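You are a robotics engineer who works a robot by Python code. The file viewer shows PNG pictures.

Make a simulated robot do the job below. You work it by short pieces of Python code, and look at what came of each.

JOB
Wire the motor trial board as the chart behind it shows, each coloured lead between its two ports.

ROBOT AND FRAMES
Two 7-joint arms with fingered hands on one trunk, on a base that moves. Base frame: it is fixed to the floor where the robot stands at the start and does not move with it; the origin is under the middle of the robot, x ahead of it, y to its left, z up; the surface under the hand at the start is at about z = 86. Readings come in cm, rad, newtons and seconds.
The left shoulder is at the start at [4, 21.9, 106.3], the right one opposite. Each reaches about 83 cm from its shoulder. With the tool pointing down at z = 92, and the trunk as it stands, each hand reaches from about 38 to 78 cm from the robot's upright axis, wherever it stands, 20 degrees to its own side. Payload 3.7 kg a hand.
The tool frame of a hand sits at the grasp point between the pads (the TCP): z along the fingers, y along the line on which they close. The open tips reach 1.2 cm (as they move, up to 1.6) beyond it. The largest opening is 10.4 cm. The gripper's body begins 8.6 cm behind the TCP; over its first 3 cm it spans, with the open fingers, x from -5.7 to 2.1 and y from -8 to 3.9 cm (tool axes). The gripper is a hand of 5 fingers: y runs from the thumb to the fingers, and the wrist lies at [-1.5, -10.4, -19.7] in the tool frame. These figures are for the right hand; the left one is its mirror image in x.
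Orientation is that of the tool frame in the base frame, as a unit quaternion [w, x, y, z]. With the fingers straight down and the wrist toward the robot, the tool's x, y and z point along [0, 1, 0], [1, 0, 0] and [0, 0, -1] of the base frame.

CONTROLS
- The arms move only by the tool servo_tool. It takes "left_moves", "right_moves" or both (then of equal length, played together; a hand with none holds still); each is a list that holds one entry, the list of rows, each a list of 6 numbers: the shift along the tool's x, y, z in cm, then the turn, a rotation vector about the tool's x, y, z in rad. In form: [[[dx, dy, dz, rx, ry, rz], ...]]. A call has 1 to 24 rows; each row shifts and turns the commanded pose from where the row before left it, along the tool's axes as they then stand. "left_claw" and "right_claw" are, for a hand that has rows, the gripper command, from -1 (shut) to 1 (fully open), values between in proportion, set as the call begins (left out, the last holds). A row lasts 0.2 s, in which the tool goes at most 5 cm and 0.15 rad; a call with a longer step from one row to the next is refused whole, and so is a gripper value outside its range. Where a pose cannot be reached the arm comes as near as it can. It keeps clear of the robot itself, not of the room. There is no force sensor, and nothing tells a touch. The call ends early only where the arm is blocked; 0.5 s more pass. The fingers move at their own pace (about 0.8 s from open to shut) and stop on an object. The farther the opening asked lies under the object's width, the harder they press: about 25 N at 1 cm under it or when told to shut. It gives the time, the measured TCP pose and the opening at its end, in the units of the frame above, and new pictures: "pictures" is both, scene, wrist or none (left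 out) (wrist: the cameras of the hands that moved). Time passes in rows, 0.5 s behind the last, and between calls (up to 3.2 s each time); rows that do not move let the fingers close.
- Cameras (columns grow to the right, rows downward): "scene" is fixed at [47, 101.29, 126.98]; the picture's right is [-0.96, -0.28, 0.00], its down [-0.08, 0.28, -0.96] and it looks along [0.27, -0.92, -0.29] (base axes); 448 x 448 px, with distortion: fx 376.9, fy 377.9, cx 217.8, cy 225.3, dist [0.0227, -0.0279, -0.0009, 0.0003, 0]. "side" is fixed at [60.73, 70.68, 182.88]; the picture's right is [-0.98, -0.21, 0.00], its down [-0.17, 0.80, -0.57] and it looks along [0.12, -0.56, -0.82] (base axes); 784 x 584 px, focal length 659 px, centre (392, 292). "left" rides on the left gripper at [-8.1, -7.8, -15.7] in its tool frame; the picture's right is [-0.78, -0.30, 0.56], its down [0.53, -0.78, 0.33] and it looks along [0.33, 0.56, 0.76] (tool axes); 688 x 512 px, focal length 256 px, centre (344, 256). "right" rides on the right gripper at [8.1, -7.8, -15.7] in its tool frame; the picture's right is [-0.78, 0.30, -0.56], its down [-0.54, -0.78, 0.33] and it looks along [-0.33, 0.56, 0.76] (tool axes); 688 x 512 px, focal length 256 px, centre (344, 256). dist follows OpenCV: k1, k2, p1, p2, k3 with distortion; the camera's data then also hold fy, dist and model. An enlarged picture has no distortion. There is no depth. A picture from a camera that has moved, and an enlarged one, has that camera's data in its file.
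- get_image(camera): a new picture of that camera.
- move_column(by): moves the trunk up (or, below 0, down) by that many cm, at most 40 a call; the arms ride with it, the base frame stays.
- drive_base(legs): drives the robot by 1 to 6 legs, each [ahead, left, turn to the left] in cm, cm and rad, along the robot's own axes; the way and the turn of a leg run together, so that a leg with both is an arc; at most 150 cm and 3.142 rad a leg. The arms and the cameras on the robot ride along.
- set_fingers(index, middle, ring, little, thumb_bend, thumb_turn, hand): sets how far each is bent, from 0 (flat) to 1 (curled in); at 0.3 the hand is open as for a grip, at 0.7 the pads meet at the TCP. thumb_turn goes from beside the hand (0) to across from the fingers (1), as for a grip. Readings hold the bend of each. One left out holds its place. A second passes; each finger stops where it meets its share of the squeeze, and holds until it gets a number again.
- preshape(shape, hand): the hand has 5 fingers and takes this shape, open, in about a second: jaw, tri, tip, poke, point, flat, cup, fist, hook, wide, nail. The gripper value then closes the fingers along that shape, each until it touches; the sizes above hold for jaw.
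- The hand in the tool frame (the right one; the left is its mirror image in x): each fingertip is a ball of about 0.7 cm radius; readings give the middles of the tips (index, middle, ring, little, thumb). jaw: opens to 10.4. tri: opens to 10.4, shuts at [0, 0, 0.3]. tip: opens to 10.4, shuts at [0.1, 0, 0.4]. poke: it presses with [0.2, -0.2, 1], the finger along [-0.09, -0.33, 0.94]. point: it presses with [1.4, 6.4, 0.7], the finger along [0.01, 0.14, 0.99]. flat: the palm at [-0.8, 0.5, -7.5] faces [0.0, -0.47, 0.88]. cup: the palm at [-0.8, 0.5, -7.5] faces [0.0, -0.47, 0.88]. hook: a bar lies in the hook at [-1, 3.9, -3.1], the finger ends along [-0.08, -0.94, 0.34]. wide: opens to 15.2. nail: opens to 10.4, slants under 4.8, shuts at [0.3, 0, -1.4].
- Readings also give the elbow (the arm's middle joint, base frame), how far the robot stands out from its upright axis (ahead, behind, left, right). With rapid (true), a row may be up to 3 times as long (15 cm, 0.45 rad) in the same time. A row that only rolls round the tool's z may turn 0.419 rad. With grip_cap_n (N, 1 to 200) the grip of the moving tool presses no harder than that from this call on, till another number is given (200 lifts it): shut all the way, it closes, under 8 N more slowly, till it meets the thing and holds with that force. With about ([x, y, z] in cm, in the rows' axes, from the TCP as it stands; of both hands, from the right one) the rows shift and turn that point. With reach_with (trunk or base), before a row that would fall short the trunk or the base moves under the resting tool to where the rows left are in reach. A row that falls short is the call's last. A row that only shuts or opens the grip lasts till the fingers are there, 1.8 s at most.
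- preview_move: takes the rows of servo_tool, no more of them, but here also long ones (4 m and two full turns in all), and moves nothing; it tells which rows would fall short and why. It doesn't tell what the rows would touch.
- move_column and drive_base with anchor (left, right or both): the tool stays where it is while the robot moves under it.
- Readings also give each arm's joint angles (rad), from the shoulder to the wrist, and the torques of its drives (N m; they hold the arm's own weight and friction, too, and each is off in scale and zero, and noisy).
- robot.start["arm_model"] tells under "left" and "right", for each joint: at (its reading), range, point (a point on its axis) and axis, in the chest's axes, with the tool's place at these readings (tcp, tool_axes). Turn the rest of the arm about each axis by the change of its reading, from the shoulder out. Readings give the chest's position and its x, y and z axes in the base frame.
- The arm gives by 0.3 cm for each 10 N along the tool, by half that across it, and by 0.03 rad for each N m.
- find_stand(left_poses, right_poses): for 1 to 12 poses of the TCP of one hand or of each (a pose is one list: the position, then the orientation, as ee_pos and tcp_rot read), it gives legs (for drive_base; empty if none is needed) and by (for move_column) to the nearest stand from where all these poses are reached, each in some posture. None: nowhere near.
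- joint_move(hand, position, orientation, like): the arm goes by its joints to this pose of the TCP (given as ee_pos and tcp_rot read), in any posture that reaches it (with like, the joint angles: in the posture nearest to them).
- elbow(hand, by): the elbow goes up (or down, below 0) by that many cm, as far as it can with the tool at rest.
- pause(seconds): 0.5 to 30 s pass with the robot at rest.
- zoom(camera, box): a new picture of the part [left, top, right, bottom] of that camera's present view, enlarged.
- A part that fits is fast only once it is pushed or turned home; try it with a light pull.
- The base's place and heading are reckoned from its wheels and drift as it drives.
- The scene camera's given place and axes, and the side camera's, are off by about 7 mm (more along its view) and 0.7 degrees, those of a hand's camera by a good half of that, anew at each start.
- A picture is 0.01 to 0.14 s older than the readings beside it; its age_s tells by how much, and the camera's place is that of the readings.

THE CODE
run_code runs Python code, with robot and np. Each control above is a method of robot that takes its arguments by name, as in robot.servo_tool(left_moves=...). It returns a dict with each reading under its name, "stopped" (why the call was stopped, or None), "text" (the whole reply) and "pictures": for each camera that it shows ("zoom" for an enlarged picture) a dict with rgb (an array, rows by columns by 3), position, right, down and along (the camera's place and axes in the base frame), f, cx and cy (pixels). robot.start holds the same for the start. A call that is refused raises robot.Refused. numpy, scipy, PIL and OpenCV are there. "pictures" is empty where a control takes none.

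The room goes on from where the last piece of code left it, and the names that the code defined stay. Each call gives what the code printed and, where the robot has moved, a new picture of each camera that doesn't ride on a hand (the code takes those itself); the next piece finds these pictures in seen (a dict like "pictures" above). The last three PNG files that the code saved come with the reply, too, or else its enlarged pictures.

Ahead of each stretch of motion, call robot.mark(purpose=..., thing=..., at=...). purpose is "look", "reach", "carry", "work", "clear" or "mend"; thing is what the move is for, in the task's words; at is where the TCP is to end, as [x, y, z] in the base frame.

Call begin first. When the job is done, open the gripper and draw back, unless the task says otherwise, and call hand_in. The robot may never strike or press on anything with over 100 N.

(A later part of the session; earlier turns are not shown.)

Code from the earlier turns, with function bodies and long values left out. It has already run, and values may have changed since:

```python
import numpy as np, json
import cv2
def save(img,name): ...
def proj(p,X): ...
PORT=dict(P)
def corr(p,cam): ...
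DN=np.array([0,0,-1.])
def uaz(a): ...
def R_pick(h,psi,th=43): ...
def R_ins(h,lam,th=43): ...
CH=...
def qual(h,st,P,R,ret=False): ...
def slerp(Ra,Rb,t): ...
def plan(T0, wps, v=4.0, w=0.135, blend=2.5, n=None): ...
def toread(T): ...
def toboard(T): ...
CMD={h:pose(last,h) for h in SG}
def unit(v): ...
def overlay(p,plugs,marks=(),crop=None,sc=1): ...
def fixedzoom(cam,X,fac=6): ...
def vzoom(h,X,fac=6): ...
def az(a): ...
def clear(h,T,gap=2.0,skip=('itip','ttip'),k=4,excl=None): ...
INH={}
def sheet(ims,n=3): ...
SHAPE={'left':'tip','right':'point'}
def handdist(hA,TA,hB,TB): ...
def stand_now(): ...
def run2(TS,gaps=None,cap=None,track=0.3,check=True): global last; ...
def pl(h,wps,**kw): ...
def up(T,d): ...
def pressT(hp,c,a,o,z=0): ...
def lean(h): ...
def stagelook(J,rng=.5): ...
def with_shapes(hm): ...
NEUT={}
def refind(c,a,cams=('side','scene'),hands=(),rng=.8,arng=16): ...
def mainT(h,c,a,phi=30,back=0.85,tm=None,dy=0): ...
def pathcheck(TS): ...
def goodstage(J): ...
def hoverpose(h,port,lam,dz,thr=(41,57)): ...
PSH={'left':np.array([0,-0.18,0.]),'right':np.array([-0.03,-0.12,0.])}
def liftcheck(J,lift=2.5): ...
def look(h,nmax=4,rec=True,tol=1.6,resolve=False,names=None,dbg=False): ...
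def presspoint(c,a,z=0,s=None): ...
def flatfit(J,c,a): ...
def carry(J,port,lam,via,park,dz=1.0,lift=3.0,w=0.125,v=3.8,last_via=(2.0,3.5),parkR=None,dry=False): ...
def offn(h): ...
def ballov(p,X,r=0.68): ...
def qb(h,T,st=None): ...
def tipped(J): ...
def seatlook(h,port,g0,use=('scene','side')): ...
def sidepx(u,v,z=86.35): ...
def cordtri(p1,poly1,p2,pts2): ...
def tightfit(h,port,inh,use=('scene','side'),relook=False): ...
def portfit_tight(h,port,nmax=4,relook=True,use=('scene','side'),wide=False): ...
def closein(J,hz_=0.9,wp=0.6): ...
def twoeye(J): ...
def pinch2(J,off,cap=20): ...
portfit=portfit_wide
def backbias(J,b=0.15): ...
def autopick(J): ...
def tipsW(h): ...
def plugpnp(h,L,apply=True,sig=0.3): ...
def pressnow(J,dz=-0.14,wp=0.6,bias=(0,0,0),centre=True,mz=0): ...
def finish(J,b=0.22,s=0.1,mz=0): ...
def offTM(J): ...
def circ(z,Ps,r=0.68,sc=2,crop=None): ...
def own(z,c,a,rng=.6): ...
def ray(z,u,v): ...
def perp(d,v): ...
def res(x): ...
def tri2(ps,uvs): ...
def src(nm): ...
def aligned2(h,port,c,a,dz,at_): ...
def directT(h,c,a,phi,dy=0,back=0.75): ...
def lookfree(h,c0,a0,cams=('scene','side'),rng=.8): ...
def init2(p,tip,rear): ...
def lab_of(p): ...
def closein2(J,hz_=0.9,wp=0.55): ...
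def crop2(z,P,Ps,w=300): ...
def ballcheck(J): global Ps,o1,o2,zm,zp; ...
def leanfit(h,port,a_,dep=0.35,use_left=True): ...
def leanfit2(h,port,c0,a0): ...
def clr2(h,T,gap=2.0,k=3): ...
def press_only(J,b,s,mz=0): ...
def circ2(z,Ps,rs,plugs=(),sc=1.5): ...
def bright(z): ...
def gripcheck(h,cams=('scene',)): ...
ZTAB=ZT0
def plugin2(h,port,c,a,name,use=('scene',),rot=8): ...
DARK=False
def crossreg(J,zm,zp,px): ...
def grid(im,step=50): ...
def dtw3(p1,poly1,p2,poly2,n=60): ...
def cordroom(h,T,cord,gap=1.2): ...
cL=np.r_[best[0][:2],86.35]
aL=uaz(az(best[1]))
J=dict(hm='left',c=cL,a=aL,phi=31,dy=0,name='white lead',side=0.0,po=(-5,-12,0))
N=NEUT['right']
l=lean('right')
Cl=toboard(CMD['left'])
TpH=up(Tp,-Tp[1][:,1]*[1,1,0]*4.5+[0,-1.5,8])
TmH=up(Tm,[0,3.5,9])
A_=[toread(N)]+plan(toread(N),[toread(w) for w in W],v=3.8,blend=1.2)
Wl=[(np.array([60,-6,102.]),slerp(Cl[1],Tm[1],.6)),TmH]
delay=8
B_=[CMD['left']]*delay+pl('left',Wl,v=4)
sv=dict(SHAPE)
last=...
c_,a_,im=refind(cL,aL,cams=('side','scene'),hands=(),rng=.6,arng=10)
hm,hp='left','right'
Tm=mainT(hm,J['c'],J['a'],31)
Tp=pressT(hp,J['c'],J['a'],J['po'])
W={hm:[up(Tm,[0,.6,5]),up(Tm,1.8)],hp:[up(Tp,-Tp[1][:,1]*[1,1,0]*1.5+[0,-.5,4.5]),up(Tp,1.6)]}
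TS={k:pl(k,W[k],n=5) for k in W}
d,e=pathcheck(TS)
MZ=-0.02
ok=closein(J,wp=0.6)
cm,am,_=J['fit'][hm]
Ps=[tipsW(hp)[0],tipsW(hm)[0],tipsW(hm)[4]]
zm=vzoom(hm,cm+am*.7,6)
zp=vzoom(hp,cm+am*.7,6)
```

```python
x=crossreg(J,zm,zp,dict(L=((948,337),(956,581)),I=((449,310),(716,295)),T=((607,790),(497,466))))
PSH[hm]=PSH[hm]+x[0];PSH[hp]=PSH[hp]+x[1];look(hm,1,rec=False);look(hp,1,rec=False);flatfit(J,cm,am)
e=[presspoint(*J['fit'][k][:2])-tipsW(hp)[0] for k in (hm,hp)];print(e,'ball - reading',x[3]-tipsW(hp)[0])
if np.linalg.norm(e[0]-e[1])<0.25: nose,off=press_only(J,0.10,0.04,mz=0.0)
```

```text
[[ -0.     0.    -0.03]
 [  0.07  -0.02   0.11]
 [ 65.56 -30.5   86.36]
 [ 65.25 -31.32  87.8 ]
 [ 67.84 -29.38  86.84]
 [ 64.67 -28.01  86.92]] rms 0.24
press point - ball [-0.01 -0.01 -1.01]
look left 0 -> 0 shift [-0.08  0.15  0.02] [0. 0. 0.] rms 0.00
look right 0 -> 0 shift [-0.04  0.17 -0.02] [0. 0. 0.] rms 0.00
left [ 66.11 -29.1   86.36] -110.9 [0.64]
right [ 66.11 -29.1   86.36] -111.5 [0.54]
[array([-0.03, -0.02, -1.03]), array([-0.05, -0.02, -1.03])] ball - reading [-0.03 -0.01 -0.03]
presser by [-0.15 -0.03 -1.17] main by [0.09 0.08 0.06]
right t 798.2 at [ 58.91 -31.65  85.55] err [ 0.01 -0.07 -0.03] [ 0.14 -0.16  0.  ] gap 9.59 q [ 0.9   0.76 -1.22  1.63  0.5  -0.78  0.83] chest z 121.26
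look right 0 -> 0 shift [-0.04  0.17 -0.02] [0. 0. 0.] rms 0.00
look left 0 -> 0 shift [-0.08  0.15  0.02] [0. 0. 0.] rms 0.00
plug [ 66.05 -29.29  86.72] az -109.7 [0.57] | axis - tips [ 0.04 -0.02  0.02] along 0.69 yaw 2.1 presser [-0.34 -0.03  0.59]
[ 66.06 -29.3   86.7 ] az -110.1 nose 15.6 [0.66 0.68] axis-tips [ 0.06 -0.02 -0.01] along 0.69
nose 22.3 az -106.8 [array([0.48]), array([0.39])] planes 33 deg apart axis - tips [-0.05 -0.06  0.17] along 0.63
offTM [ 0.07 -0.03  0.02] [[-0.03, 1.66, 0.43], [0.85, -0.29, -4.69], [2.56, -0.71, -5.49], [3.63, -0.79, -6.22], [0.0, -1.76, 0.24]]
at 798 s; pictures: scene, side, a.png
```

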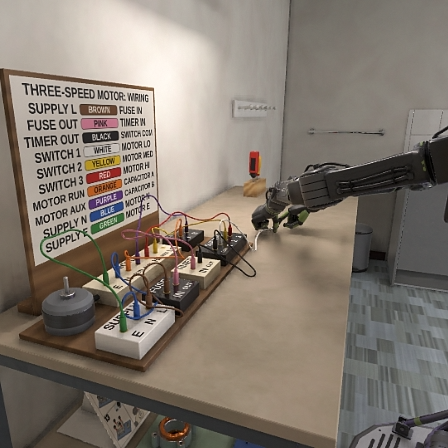

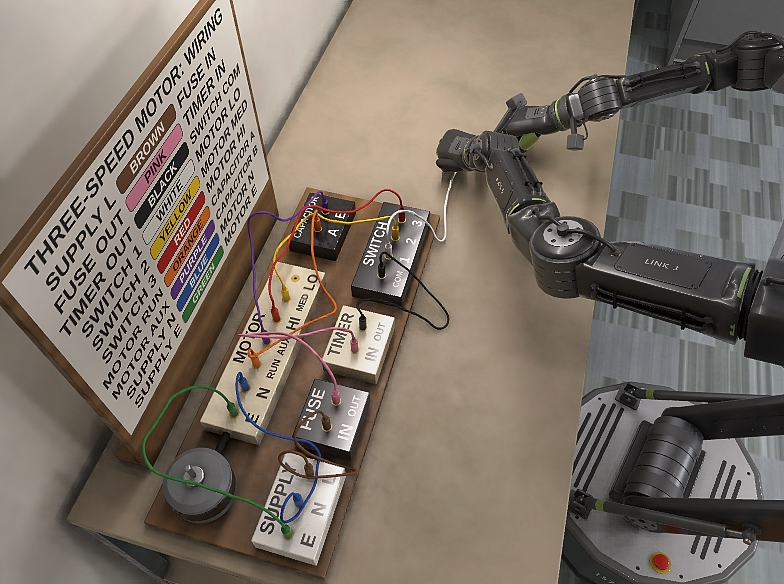

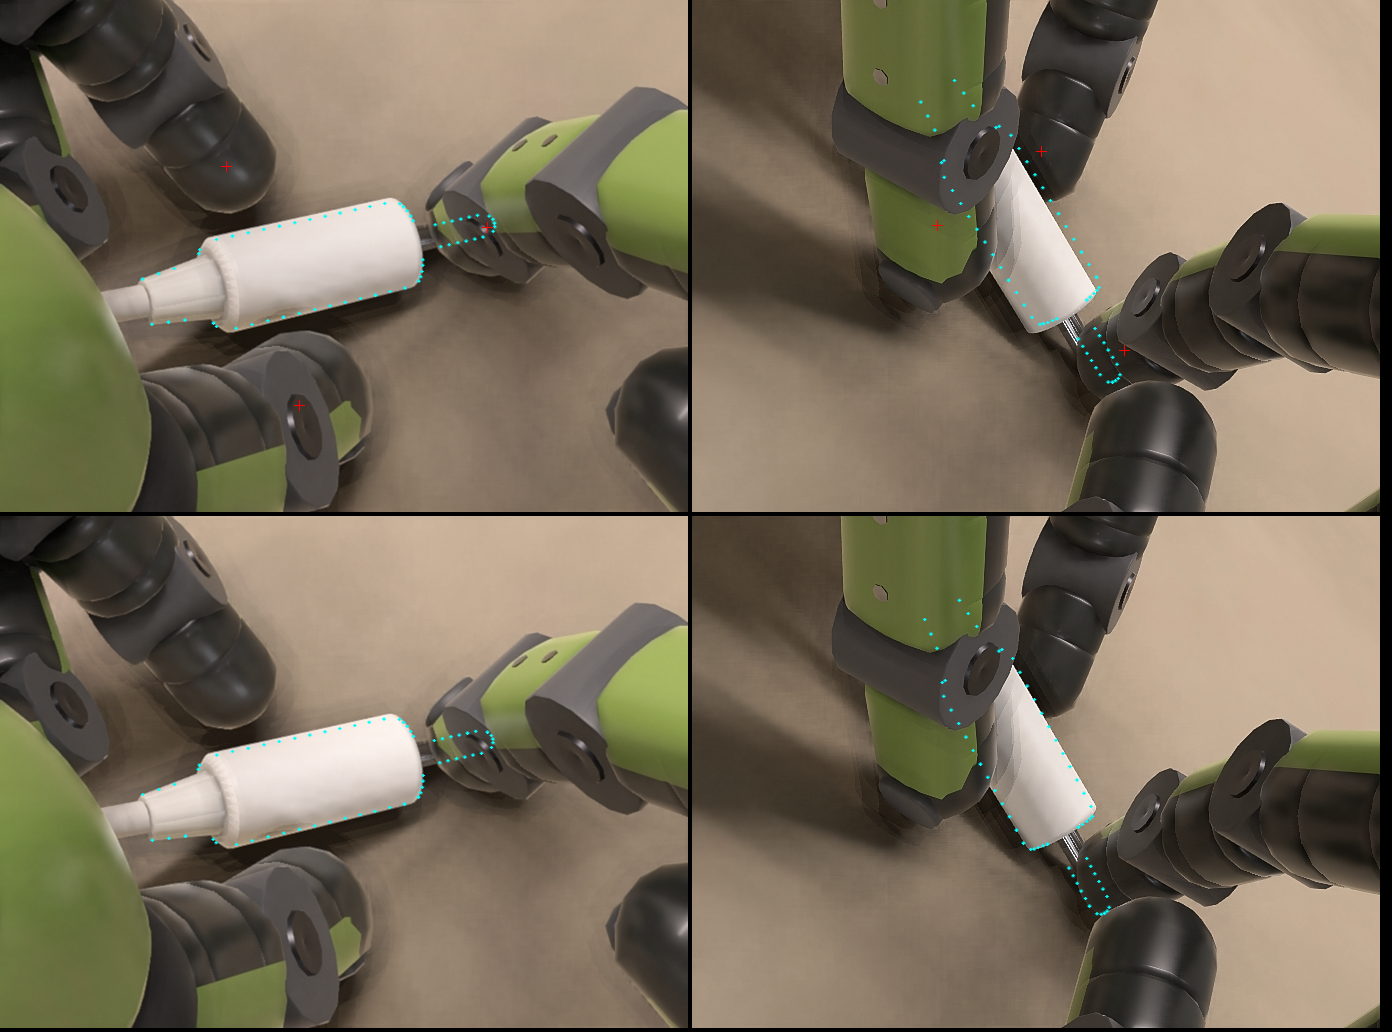

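```python
C=up(toboard(CMD[hm]),[0.0,0,0.08]);robot.mark(purpose='reach',thing='white lead',at=C[0].tolist())
run2({hm:[toread(C)]*2},gaps={hm:0},cap=20,track=0,check=False);f=np.array(last[hm+'_fingertips']);print(f[0],f[4],np.linalg.norm(f[0]-f[4]))
if np.linalg.norm(f[0]-f[4])>1.8:
    INH[hm]=(np.array([-0.45,-0.1,0.79]),unit(np.array([-0.66,-0.0,0.75])));good,im=liftcheck(J);print(good)
    if good: c_,a_=gripcheck(hm,cams=())
```

```text
left t 799.7 at [ 66.61 -27.92  87.48] err [ 0.04 -0.06  0.05] [0.01 0.29 0.07] gap 0.79 q [ 1.24  0.02 -1.58  0.85  1.01 -0.56  1.21] chest z 121.26
[-0.13  1.13  0.36] [-0.03 -0.92  0.2 ] 2.058664615715731
left t 801.0 at [ 66.48 -27.79  90.02] err [-0.09  0.07  0.09] [-0.05  0.38  0.06] gap 0.78 q [ 1.27  0.05 -1.56  0.92  1.   -0.61  1.24] chest z 121.37
right t 801.0 at [ 56.83 -31.4   89.29] err [ 0.08 -0.01 -0.29] [0.15 0.   0.  ] gap 0.0 q [ 0.93  0.84 -1.19  1.79  0.54 -0.88  0.84] chest z 121.37
tips [-0.2   1.1   0.33] [ 0.2  -0.89  0.12] apart 2.04
in hand [-0.45  0.19  0.76] [-0.63 -0.13  0.77] th 51 along 0.69 [0.57]
True
look left 0 -> 0 shift [-0.08  0.15  0.02] [0. 0. 0.] rms 0.00
look right 0 -> 0 shift [-0.04  0.17 -0.02] [0. 0. 0.] rms 0.00
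two views [-0.38  0.28  0.96] [-0.62 -0.13  0.77] [0.54 0.49] palm side -0.16 along 0.79 th 51
at 801 s; pictures: scene, side, a.png
```

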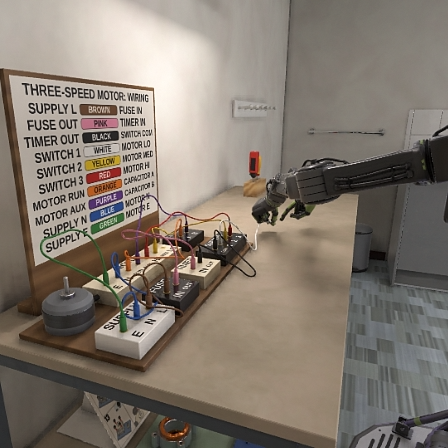

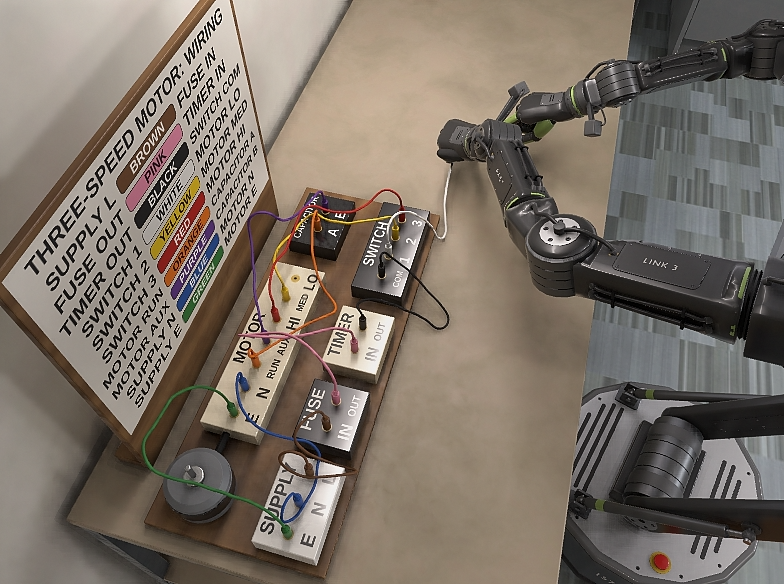

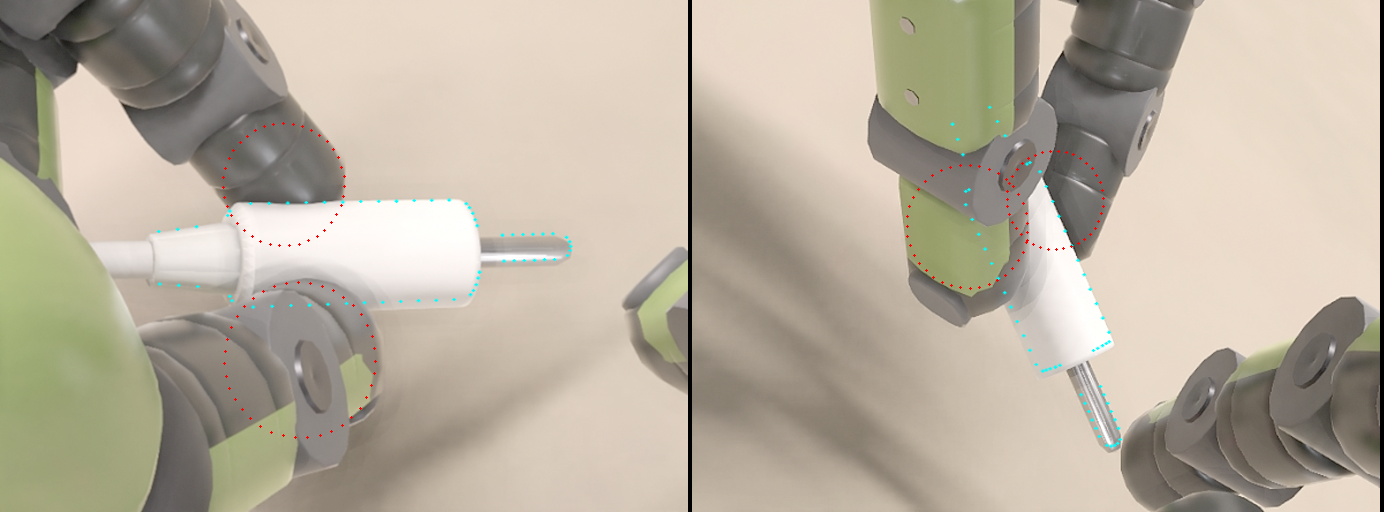

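```python
h='left'
for l in(180,188,195,202,210):
    H=hoverpose(h,'M_LO',l,1.0);print(l,[round(float(qb(h,up(H,z))),2) for z in(8,0,-3.7)],clear(h,up(H,-2.5),1.7,k=3))
zs=corr(robot.zoom(camera='side',box=[235,190,395,340])['pictures']['zoom'],'side');zc=corr(robot.zoom(camera='scene',box=[115,190,215,290])['pictures']['zoom'],'scene')
mk_=[PORT['M_LO']+[0,0,z] for z in(0,3,6,9)]
save(grid(overlay(zs,[],mk_)),'a.png');save(grid(overlay(zc,[],mk_,sc=1.7)),'b.png');print(zs['rgb'].shape)
```

```text
180 [0.4, 0.28, 0.15] [(0.6, 'tIP', 'plug M_MED'), (0.7, 'tIP', 'plug M_MED'), (0.81, 'ttip', 'M_LO')]
188 [0.55, 0.46, 0.37] [(0.81, 'ttip', 'M_LO'), (0.95, 'ttip', 'plug M_MED'), (1.0, 'tIP', 'plug M_MED')]
195 [0.65, 0.56, 0.48] [(0.81, 'ttip', 'M_LO'), (1.06, 'ttip', 'plug M_MED'), (1.28, 'itip', 'M_LO')]
202 [0.71, 0.63, 0.56] [(0.81, 'ttip', 'M_LO'), (1.2, 'ttip', 'plug M_MED'), (1.28, 'itip', 'M_LO')]
210 [0.76, 0.67, 0.6] [(0.81, 'ttip', 'M_LO'), (1.28, 'itip', 'M_LO'), (1.41, 'ttip', 'plug M_MED')]
(584, 784, 3)
at 801 s; pictures: a.png, b.png
```

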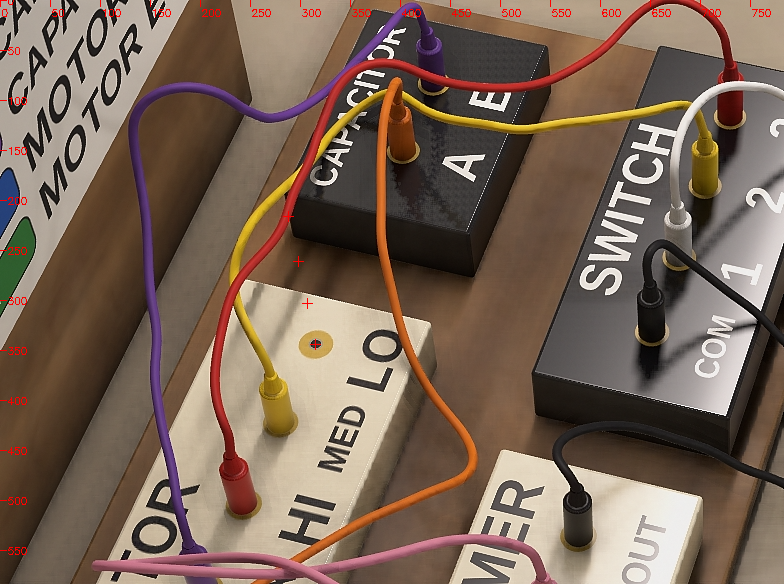

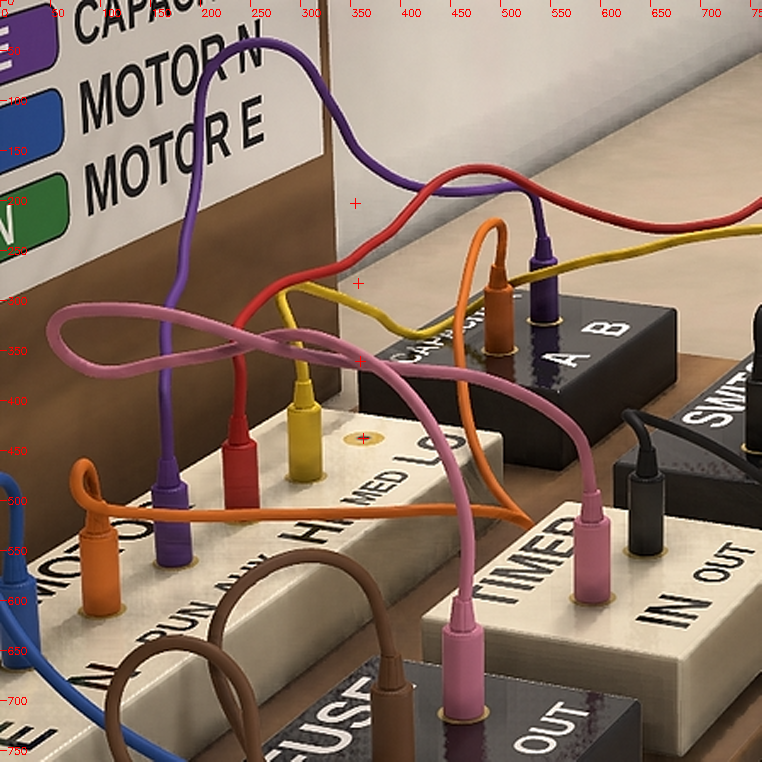

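```python
PSH['left']=np.array([0.0,0.18,-0.03])
ok=carry(J,'M_LO',199,via=[((66.5,-23,103),.18),((71,-10,116),.5),((80,4,114),.85),((86,8.3,104),1.0)],park=[-11,-2,12],lift=3,v=4.0,last_via=(2.2,2.6))
if ok:
    print(last['left_elbow']);c,a,im=portfit(h,'M_LO',use=('scene',));save(im,'a.png');save(robot.get_image(camera='left')['pictures']['left']['rgb'],'b.png');print(offn(h))
```

```text
clear at seat [(0.99, 'ttip', 'M_LO'), (1.31, 'itip', 'M_LO'), (1.62, 'ttip', 'plug M_MED')] q 0.51
rows 20
  hands apart min [9.1 3.2] at [0 0] room {'left': ((1.86, 'ttip', 'plug M_MED'), 19), 'right': ((6.89, 'mDIP', 'table'), 0)}
left t 806.1 at [90.65 10.09 95.04] err [-0.01 -0.16 -0.07] [ 0.04 -0.02  0.08] gap 0.66 q [ 1.41  0.68 -1.67  0.95  1.49 -0.35 -0.75] chest z 121.35
right t 806.1 at [ 45.81 -33.44 101.59] err [ 0.06 -0.01  0.02] [-0.01  0.01 -0.01] gap 0.0 q [ 1.06  1.25 -1.09  2.25  0.85 -1.02  0.84] chest z 121.35
tips [-0.18  1.04  0.42] [ 0.32 -0.94  0.16] apart 2.06
[51.25, 32.83, 117.02]
look left 0 -> 1 shift [ 0.01  0.2  -0.01] [ 0.01 -0.   -0.  ] rms 0.12
in hand [-0.4   0.14  0.74] [-0.62 -0.18  0.76] th 51 off [-0.08  0.2  -0.02] along 0.62 [0.66 0.75] 
 tip-port [-0.12 -0.07  0.88] axis [-0.03  0.08 -1.  ]
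-0.07515916514048138
at 806 s; pictures: scene, side, a.png, b.png
```

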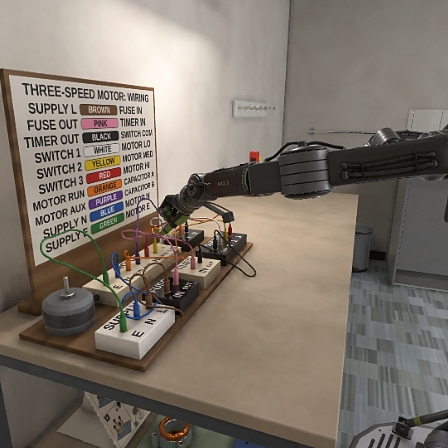

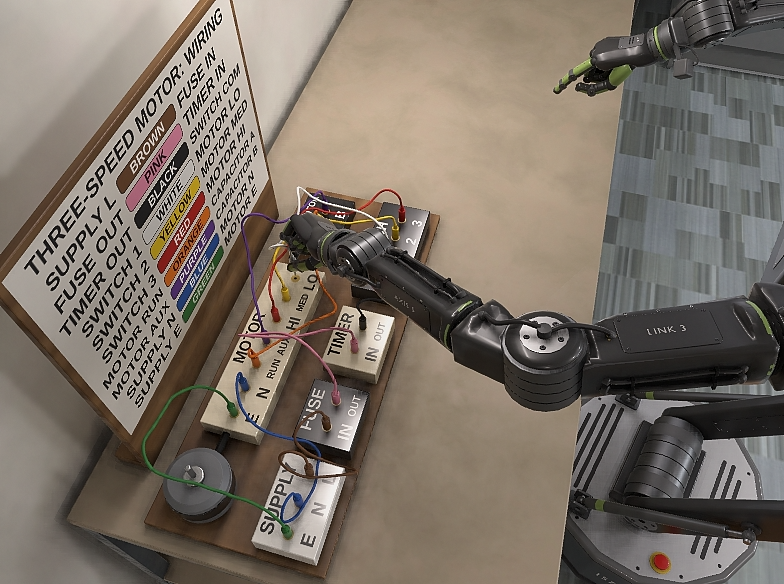

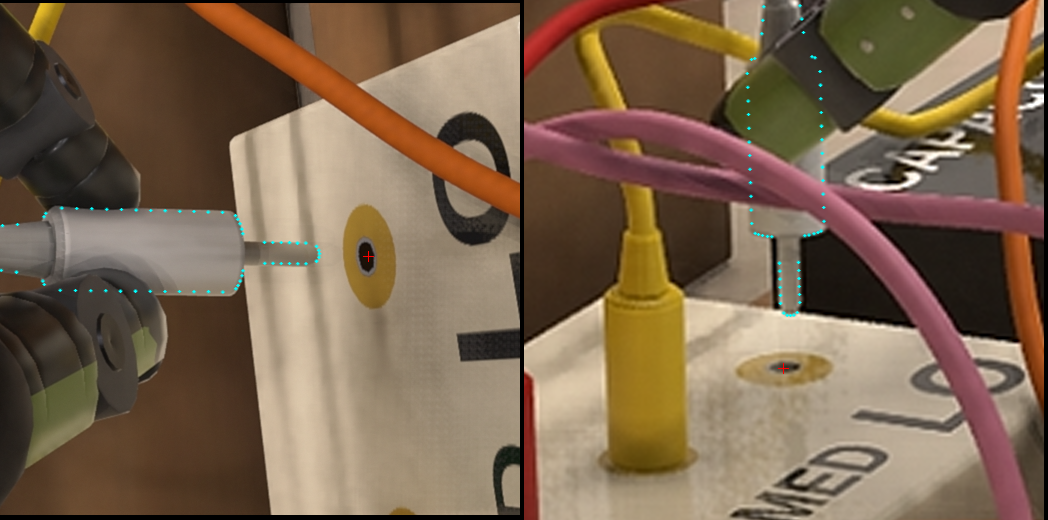

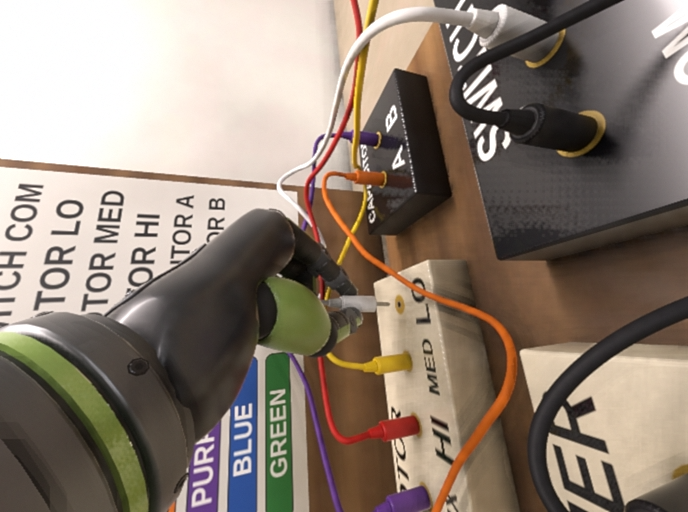

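```python
PSH['left']=np.array([0.01,0.2,-0.02])
ok,c,a=plugin2(h,'M_LO',c,a,'white lead',rot=4)
```

```text
left t 806.6 at [90.47 10.49 94.44] err [-0.22  0.   -0.06] [0.01 0.3  0.  ] gap 0.66 q [ 1.36  0.71 -1.62  0.96  1.55 -0.29 -0.81] chest z 121.33
look left 0 -> 1 shift [0.02 0.15 0.01] [-0.   -0.   -0.01] rms 0.20
in hand [-0.39  0.14  0.76] [-0.62 -0.19  0.76] th 51 off [-0.07  0.21 -0.01] along 0.63 [0.61 0.59] 
 tip-port [-0.1   0.02  0.27] axis [-0.02  0.02 -1.  ]
left t 807.4 at [90.66 10.47 93.74] err [-0.09 -0.   -0.04] [0.01 0.3  0.  ] gap 0.62 q [ 1.34  0.69 -1.6   0.93  1.58 -0.29 -0.86] chest z 121.33
look left 0 -> 1 shift [0.03 0.03 0.07] [-0.01 -0.01 -0.01] rms 0.68
in hand [-0.39  0.11  0.7 ] [-0.65 -0.21  0.73] th 48 off [-0.08  0.19 -0.02] along 0.59 [0.64 0.75] 
 tip-port [-0.04  0.02 -0.31] axis [-0.06  0.03 -1.  ]
left t 808.3 at [90.58 10.5  92.89] err [ 0.02 -0.17  0.7 ] [-0.64 -0.46  0.16] gap 0.67 q [ 1.31  0.69 -1.58  0.92  1.6  -0.26 -0.9 ] chest z 121.27
look left 0 -> 1 shift [-0.03  0.13 -0.08] [-0.02  0.01  0.  ] rms 0.36
  gap 0.41 top leans [ 1.9 -1.6] [0.66 0.68] off [ 0.   -0.2  -0.01] along 0.45 read-cmd [ 0.02 -0.17  0.7 ] fgap 0.67 | others [(np.float64(0.41), np.float64(0.66)), (np.float64(0.03), np.float64(0.41)), (np.float64(0.2), np.float64(0.34)), (np.float64(0.41), np.float64(0.66)), (np.float64(0.41), np.float64(0.66)), (np.float64(0.42), np.float64(0.61)), (np.float64(0.76), np.float64(0.32))]
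left t 809.4 at [90.33 10.59 92.48] err [-0.09 -0.23  1.14] [-0.71 -0.74  0.15] gap 0.65 q [ 1.29  0.68 -1.57  0.91  1.61 -0.25 -0.93] chest z 121.27
look left 0 -> 1 shift [0.06 0.15 0.14] [ 0.02 -0.02 -0.01] rms 0.63
  gap 0.01 top leans [-0.4 -0.3] [0.73 0.68] off [-0.   -0.24 -0.  ] along 0.38 read-cmd [-0.09 -0.24  1.14] fgap 0.65 | others [(np.float64(0.0), np.float64(0.7)), (np.float64(0.0), np.float64(0.7)), (np.float64(0.01), np.float64(0.73)), (np.float64(0.26), np.float64(0.41)), (np.float64(0.45), np.float64(0.32)), (np.float64(0.44), np.float64(0.34)), (np.float64(0.87), np.float64(0.3))]
  force [-1.91 -0.53 17.77]
left t 810.2 at [90.51 10.58 92.65] err [ 0.09 -0.01 -0.36] [-0.01  0.16  0.13] gap 0.63 q [ 1.32  0.7  -1.59  0.94  1.57 -0.27 -0.86] chest z 121.42
look left 0 -> 1 shift [0.03 0.04 0.09] [-0.   -0.01 -0.01] rms 0.68
  gap 0.01 top leans [-1.1  0.8] [0.7  0.61] off [ 0.06 -0.1   0.  ] along 0.53 read-cmd [ 0.09 -0.01 -0.36] fgap 0.63 | others [(np.float64(-0.0), np.float64(0.68)), (np.float64(-0.01), np.float64(0.68)), (np.float64(0.01), np.float64(0.7)), (np.float64(0.33), np.float64(0.34)), (np.float64(0.41), np.float64(0.25)), (np.float64(0.44), np.float64(0.27)), (np.float64(0.8), np.float64(0.3))]
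entered True gap 0.01 ['CAP_B', 'M_AUX', 'M_RUN', 'CAP_A', 'SUP_E', 'M_E', 'SW_2', 'M_MED', 'SUP_N', 'M_N', 'FUSE_IN', 'SUP_L', 'SW_3', 'M_HI', 'TIM_IN', 'FUSE_OUT', 'SW_COM', 'TIM_OUT', 'SW_1', 'M_LO']
at 810 s; pictures: scene, side, a.png
```

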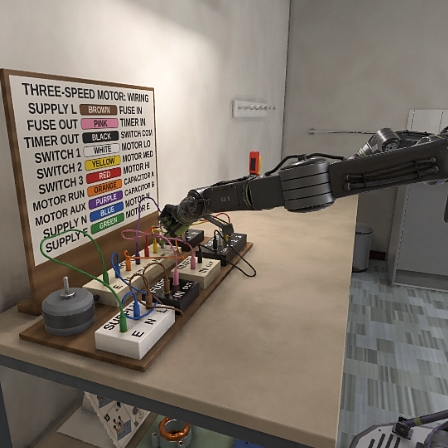

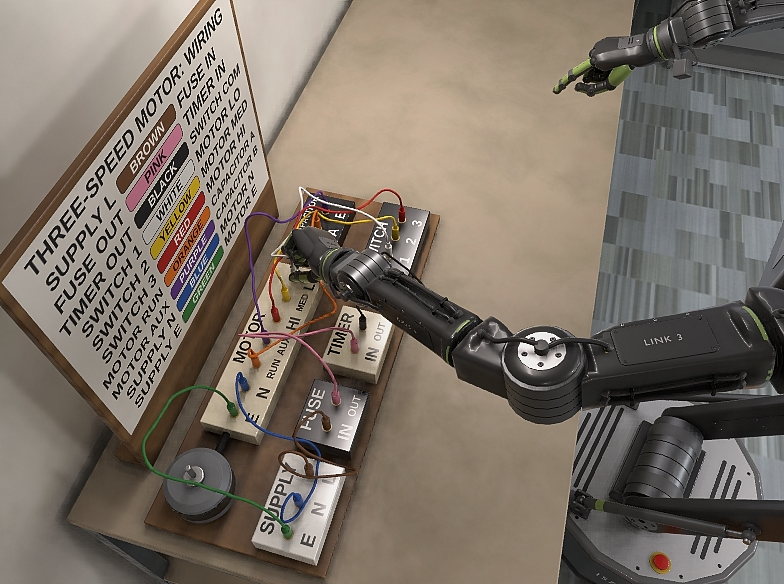

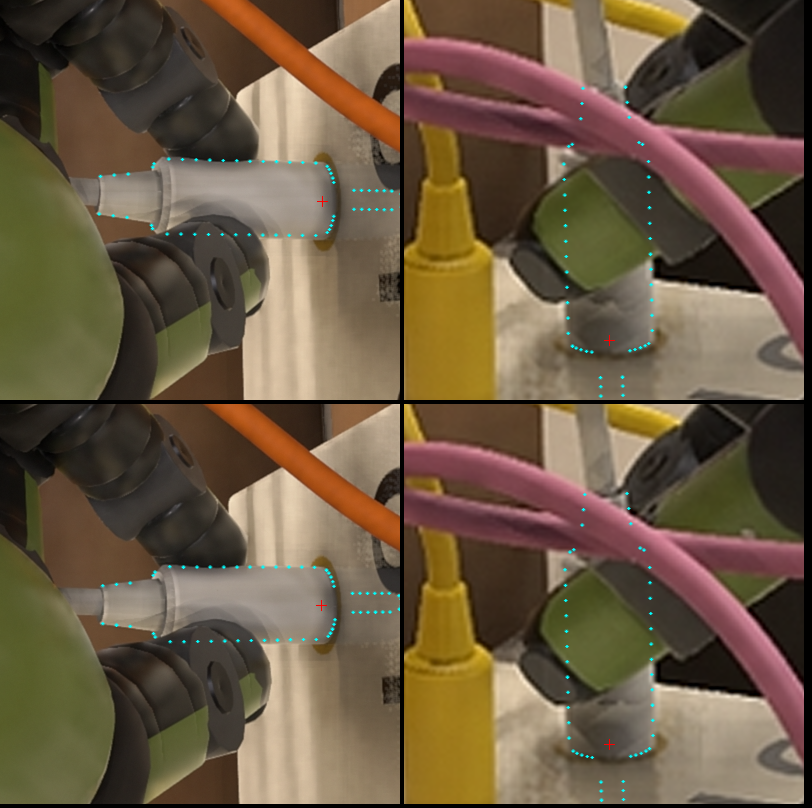

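```python
N=NEUT[h];l=lean(h);RE=R_ins('left',200,48);E_=(np.array([56,14,108.]),RE);print(qb(h,E_))
W=[up(N,l*2.8+[0,0,1.2]),up(N,l*6+[0,0,7]),up(N,l*11+[0,0,13])]
A_=[toread(N)]+plan(toread(N),[toread(w) for w in W],v=3.6,blend=1.2);pathcheck({h:A_})
robot.mark(purpose='clear',thing='white lead',at=E_[0].tolist())
ok=run2({h:A_},gaps={h:1.7},cap=20)
if ok: ok=run2({h:pl(h,[E_],v=4.2)},gaps={h:10.4})
print(last['left_finger_gap'],last['left_elbow'])
save(robot.zoom(camera='side',box=[130,160,470,413])['pictures']['zoom']['rgb'],'a.png')
save(robot.zoom(camera='side',box=[130,335,470,584])['pictures']['zoom']['rgb'],'b.png')
save(robot.get_image(camera='left')['pictures']['left']['rgb'],'c.png')
```

```text
-1
  hands apart min [40.1 43. ] at [6 6] room {'left': ((-0.01, 'itip', 'plug M_LO'), 0)}
left t 812.1 at [ 79.33   9.19 105.62] err [-0.19  0.1  -0.  ] [-0.05  0.16  0.24] gap 1.76 q [ 1.53  1.   -1.56  1.68  0.93 -0.66 -0.07] chest z 121.02
PREVIEW left hand would fall short: row 6, 7 (row 6: joint 4 at its end (1 is at the shoulder); short by 0.6 cm and 0.0 rad; the last pose is in reach with the trunk moved by -10.0 cm; with reach_with the robot looks for a place from which the rows are in reach)
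left fingertips at the last pose, as now bent (base frame): [[56.7, 13.5, 107.7], [53.4, 14.4, 112.1], [54.0, 15.0, 113.8], [54.3, 15.2, 115.0], [55.7, 16.6, 107.9]]
1.76 [47.59, 41.56, 120.38]
at 812 s; pictures: scene, side, a.png, b.png, c.png
```

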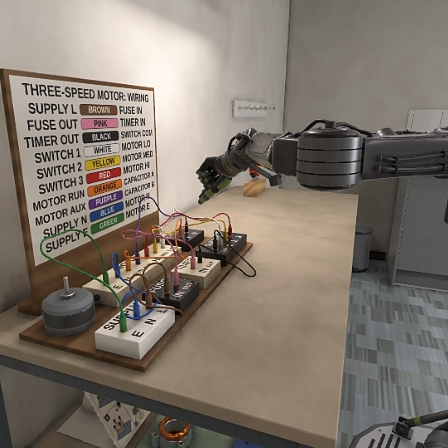

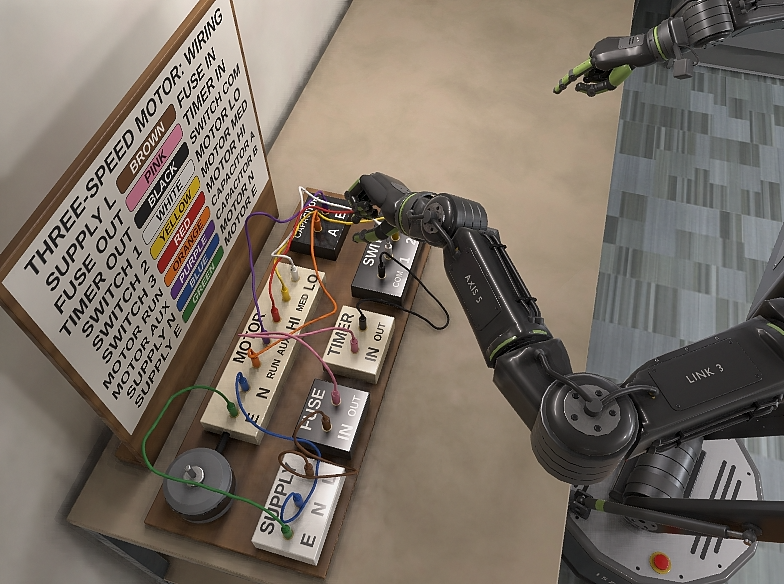

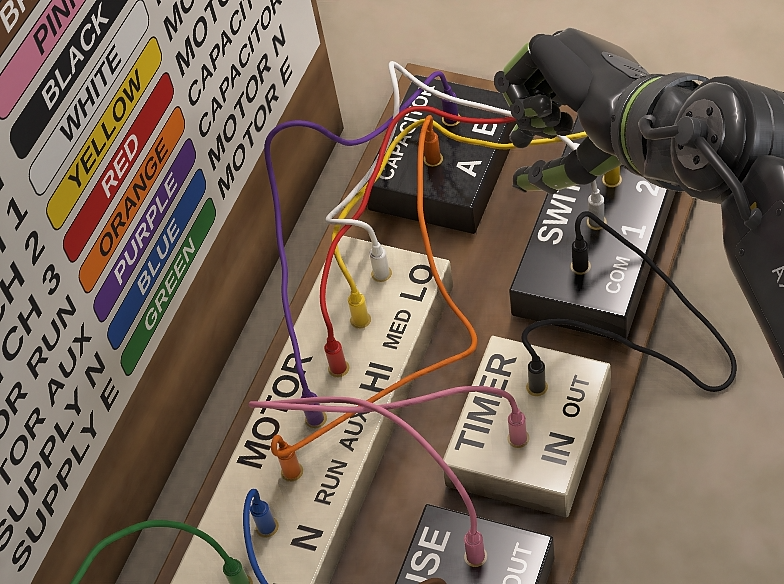

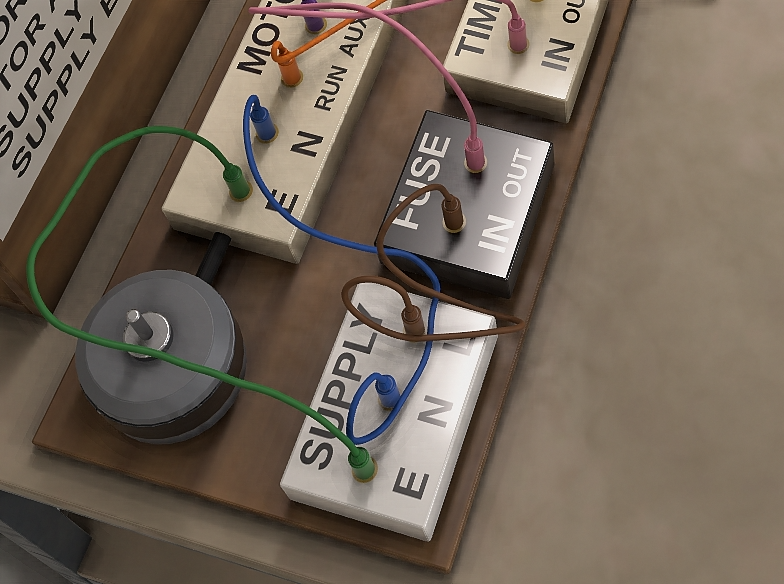

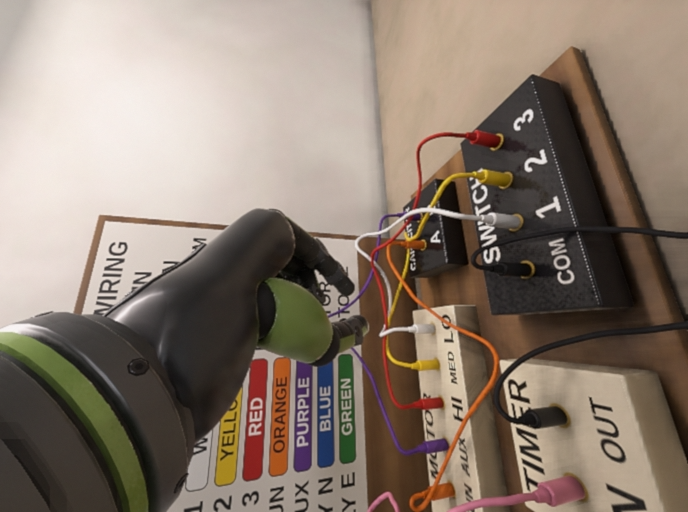

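```python
names=[p for k in CH for p in CH[k]];look('left',1,rec=False)
def tile(p,n,sc,w=95):
    P=PORT[n]+[0,0,1.3];im=overlay(bright(p),[(PORT[n]+[0,0,1.35],DN.astype(float))],[PORT[n]],crop=(P,w),sc=sc).copy();cv2.putText(im,n,(3,12),0,0.45,(255,0,0),1);return im
t1=[];t2=[]
for n in names:
    p=fixedzoom('scene',PORT[n]+[0,0,1.3]);px=p['f']/((PORT[n]-p['position'])@p['along']);t1.append(tile(p,n,48/px,120))
    p=fixedzoom('side',PORT[n]+[0,0,1.3]);px=p['f']/((PORT[n]-p['position'])@p['along']);t2.append(tile(p,n,55/px,120))
save(sheet(t1,5),'a.png');save(sheet(t2,5),'b.png')
save(cv2.resize(robot.zoom(camera='scene',box=[0,60,180,240])['pictures']['zoom']['rgb'],None,fx=1.6,fy=1.6,interpolation=cv2.INTER_CUBIC),'c.png');print(CH)
```

```text
look left 0 -> 0 shift [ 0.01  0.2  -0.02] [0. 0. 0.] rms 0.00
{'brown': ('SUP_L', 'FUSE_IN'), 'pink': ('FUSE_OUT', 'TIM_IN'), 'black': ('TIM_OUT', 'SW_COM'), 'white': ('M_LO', 'SW_1'), 'yellow': ('M_MED', 'SW_2'), 'red': ('M_HI', 'SW_3'), 'orange': ('M_RUN', 'CAP_A'), 'purple': ('M_AUX', 'CAP_B'), 'blue': ('M_N', 'SUP_N'), 'green': ('M_E', 'SUP_E')}
at 812 s; pictures: a.png, b.png, c.png
```

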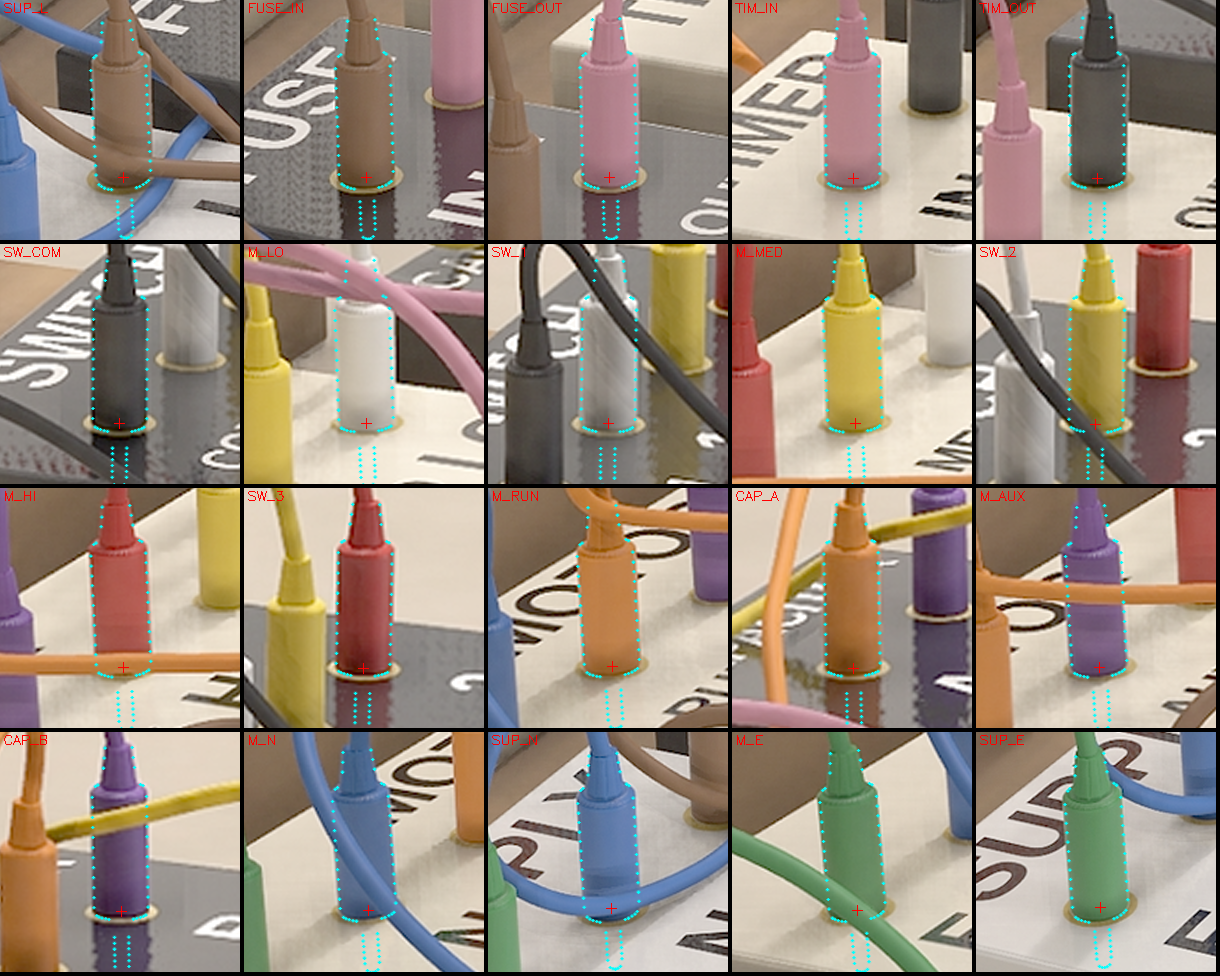

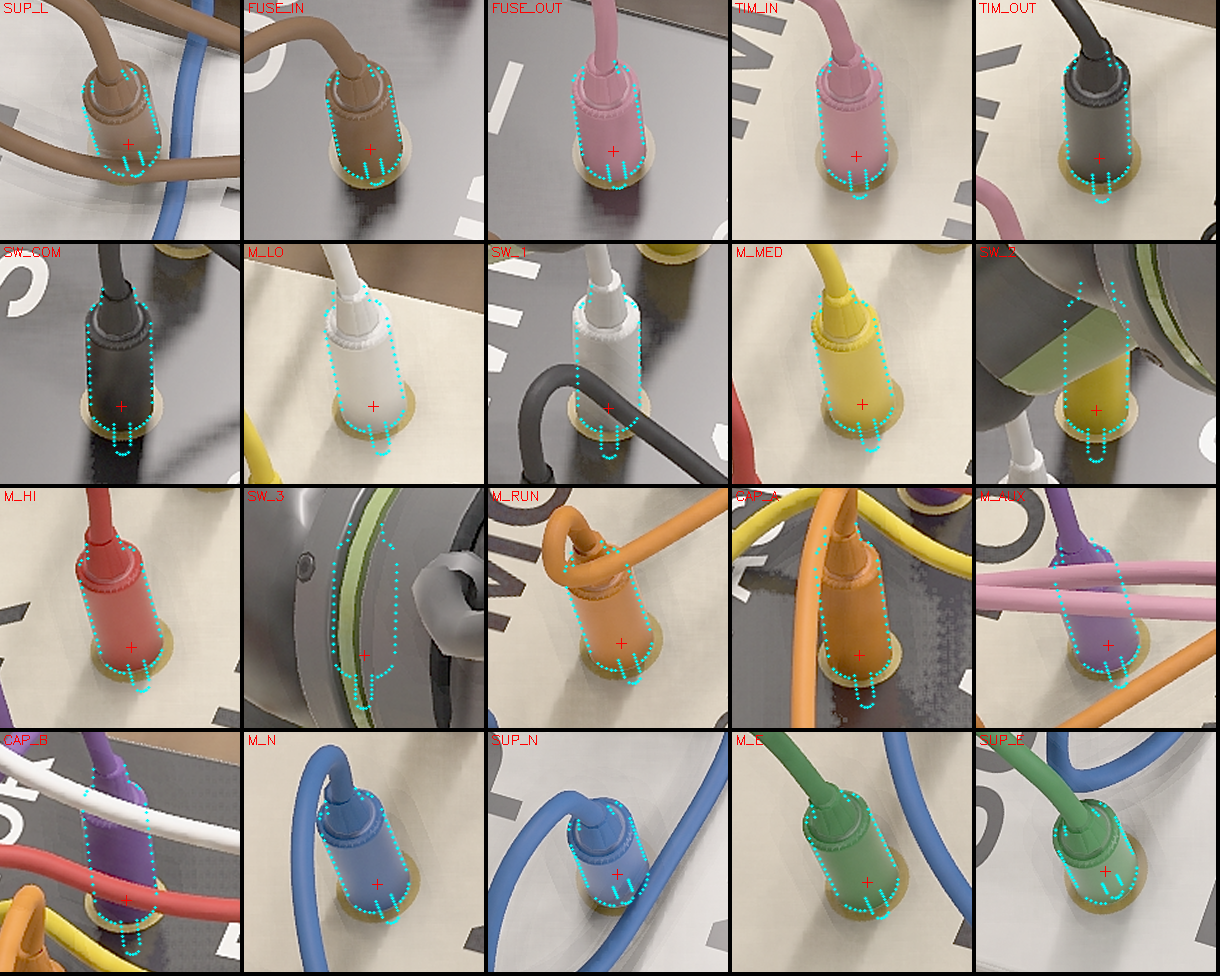

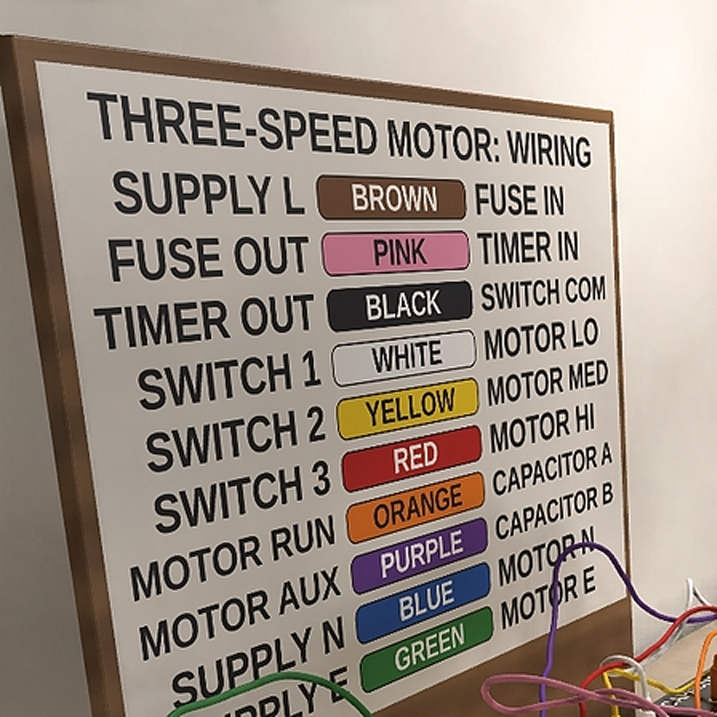

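```python
for E in [(np.array([55,15,104.]), R_pick('left',-110,25)), (np.array([63,8,108.]), R_ins('left',199,51)), (np.array([60,12,106.]), R_ins('left',215,40)), (np.array([58,14,106.]), R_pick('left',-125,30)), (np.array([62,10,106.]), R_ins('left',199,51))]:
    try:
        print(E[0], qb('left',E))
    except Exception as e:
        print(E[0], 'err', e)
print({k:v for k,v in last.items() if k not in ('pictures','text')})
```

```text
[ 55.  15. 104.] 0.18092047629783536
[ 63.   8. 108.] 0.24073784904185436
[ 60.  12. 106.] 0.037240474669084644
[ 58.  14. 106.] 0.4690008757832107
[ 62.  10. 106.] 0.17891103014823306
{'stopped': None, 'clock': 812.1, 'left_ee_pos': [79.33, 9.19, 105.62], 'left_tcp_rot': [0.02, 0.921, 0.186, 0.342], 'left_finger_gap': 1.76, 'left_shape': 'tip', 'left_bend': [0.63, 0.93, 0.95, 0.96, 0.63, 1.0], 'left_fingertips': [[-0.18, 1.64, 0.34], [0.81, -0.45, -4.79], [2.52, -0.76, -5.46], [3.56, -0.71, -6.18], [0.05, -1.72, 0.31]], 'left_joint angles': [1.534, 0.998, -1.559, 1.682, 0.932, -0.656, -0.073], 'left_joint torques': [17.79, -0.32, 8.76, -0.1, -0.38, 0.6, -0.02], 'left_elbow': [47.59, 41.56, 120.38], 'right_ee_pos': [45.92, -33.38, 101.75], 'right_tcp_rot': [0.077, 0.732, 0.673, 0.071], 'right_finger_gap': 0.0, 'right_shape': 'point', 'right_bend': [0.28, 1.0, 1.0, 1.0, 0.99, 0.87], 'right_fingertips': [[1.41, 6.28, -0.02], [-1.04, -0.66, -5.87], [-2.51, -1.11, -6.18], [-3.63, -0.91, -6.64], [1.73, 3.06, -2.67]], 'right_joint angles': [1.066, 1.251, -1.087, 2.246, 0.855, -1.026, 0.834], 'right_joint torques': [9.77, 2.94, 5.74, -0.31, -0.77, 0.2, -0.07], 'right_elbow': [6.21, -48.31, 116.39], "left joints allow a turn about the tool's z of": [2.967, -4.014], 'trunk travel left (down, up)': [-45.0, 2.1], 'robot x, y, heading': [9.65, 4.71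, -0.343], 'stands out': [66.5, 30.7, 54.1, 58.6], 'chest position': [10.11, 4.51, 121.02], 'chest axes': [[0.9412, -0.338, -0.0022], [0.338, 0.9412, 0.0001], [0.002, -0.0009, 1.0]]}
at 812 s; pictures: none, as the robot has not moved
```

```python
E=(np.array([58,14,106.]), R_pick('left',-125,30))
TS=pl('left',[E],v=4.2)
print(len(TS),[ (np.round(t[0],1), round(qual('left',stand_now(),*t),2)) for t in TS])
robot.mark(purpose='clear',thing='white lead',at=[58,14,106])
ok=run2({'left':TS},gaps={'left':10.4})
print(ok)
if ok:
    robot.mark(purpose='clear',thing='motor trial board',at=[45.9,-33.4,101.7])
    last=robot.preshape(shape='jaw',hand='right')
    print(last['stopped'],last['left_finger_gap'],last['right_finger_gap'],last['left_ee_pos'],last['right_ee_pos'])
```

```text
11 [(array([ 78.3,   9.4, 105.7]), np.float64(0.81)), (array([ 76.1,  10. , 105.7]), np.float64(0.76)), (array([ 74. ,  10.6, 105.8]), np.float64(0.72)), (array([ 71.8,  11.2, 105.8]), np.float64(0.68)), (array([ 69.7,  11.7, 105.9]), np.float64(0.65)), (array([ 67.5,  12.3, 105.9]), np.float64(0.62)), (array([ 65.4,  12.9, 106. ]), np.float64(0.58)), (array([ 63.2,  13.5, 106. ]), np.float64(0.55)), (array([ 61.1,  14. , 106.1]), np.float64(0.52)), (array([ 58.9,  14.6, 106.1]), np.float64(0.48)), (array([ 58. ,  14.9, 106.1]), np.float64(0.47))]
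left t 814.8 at [ 57.96  14.84 106.08] err [-0.02 -0.03 -0.06] [-0.08  0.09  0.21] gap 9.24 q [ 1.46  1.48 -1.42  2.05  1.85 -0.84  0.39] chest z 121.61
True
None 9.24 9.29 [57.95, 14.86, 106.09] [45.91, -33.34, 101.76]
at 817 s; pictures: scene, side
```

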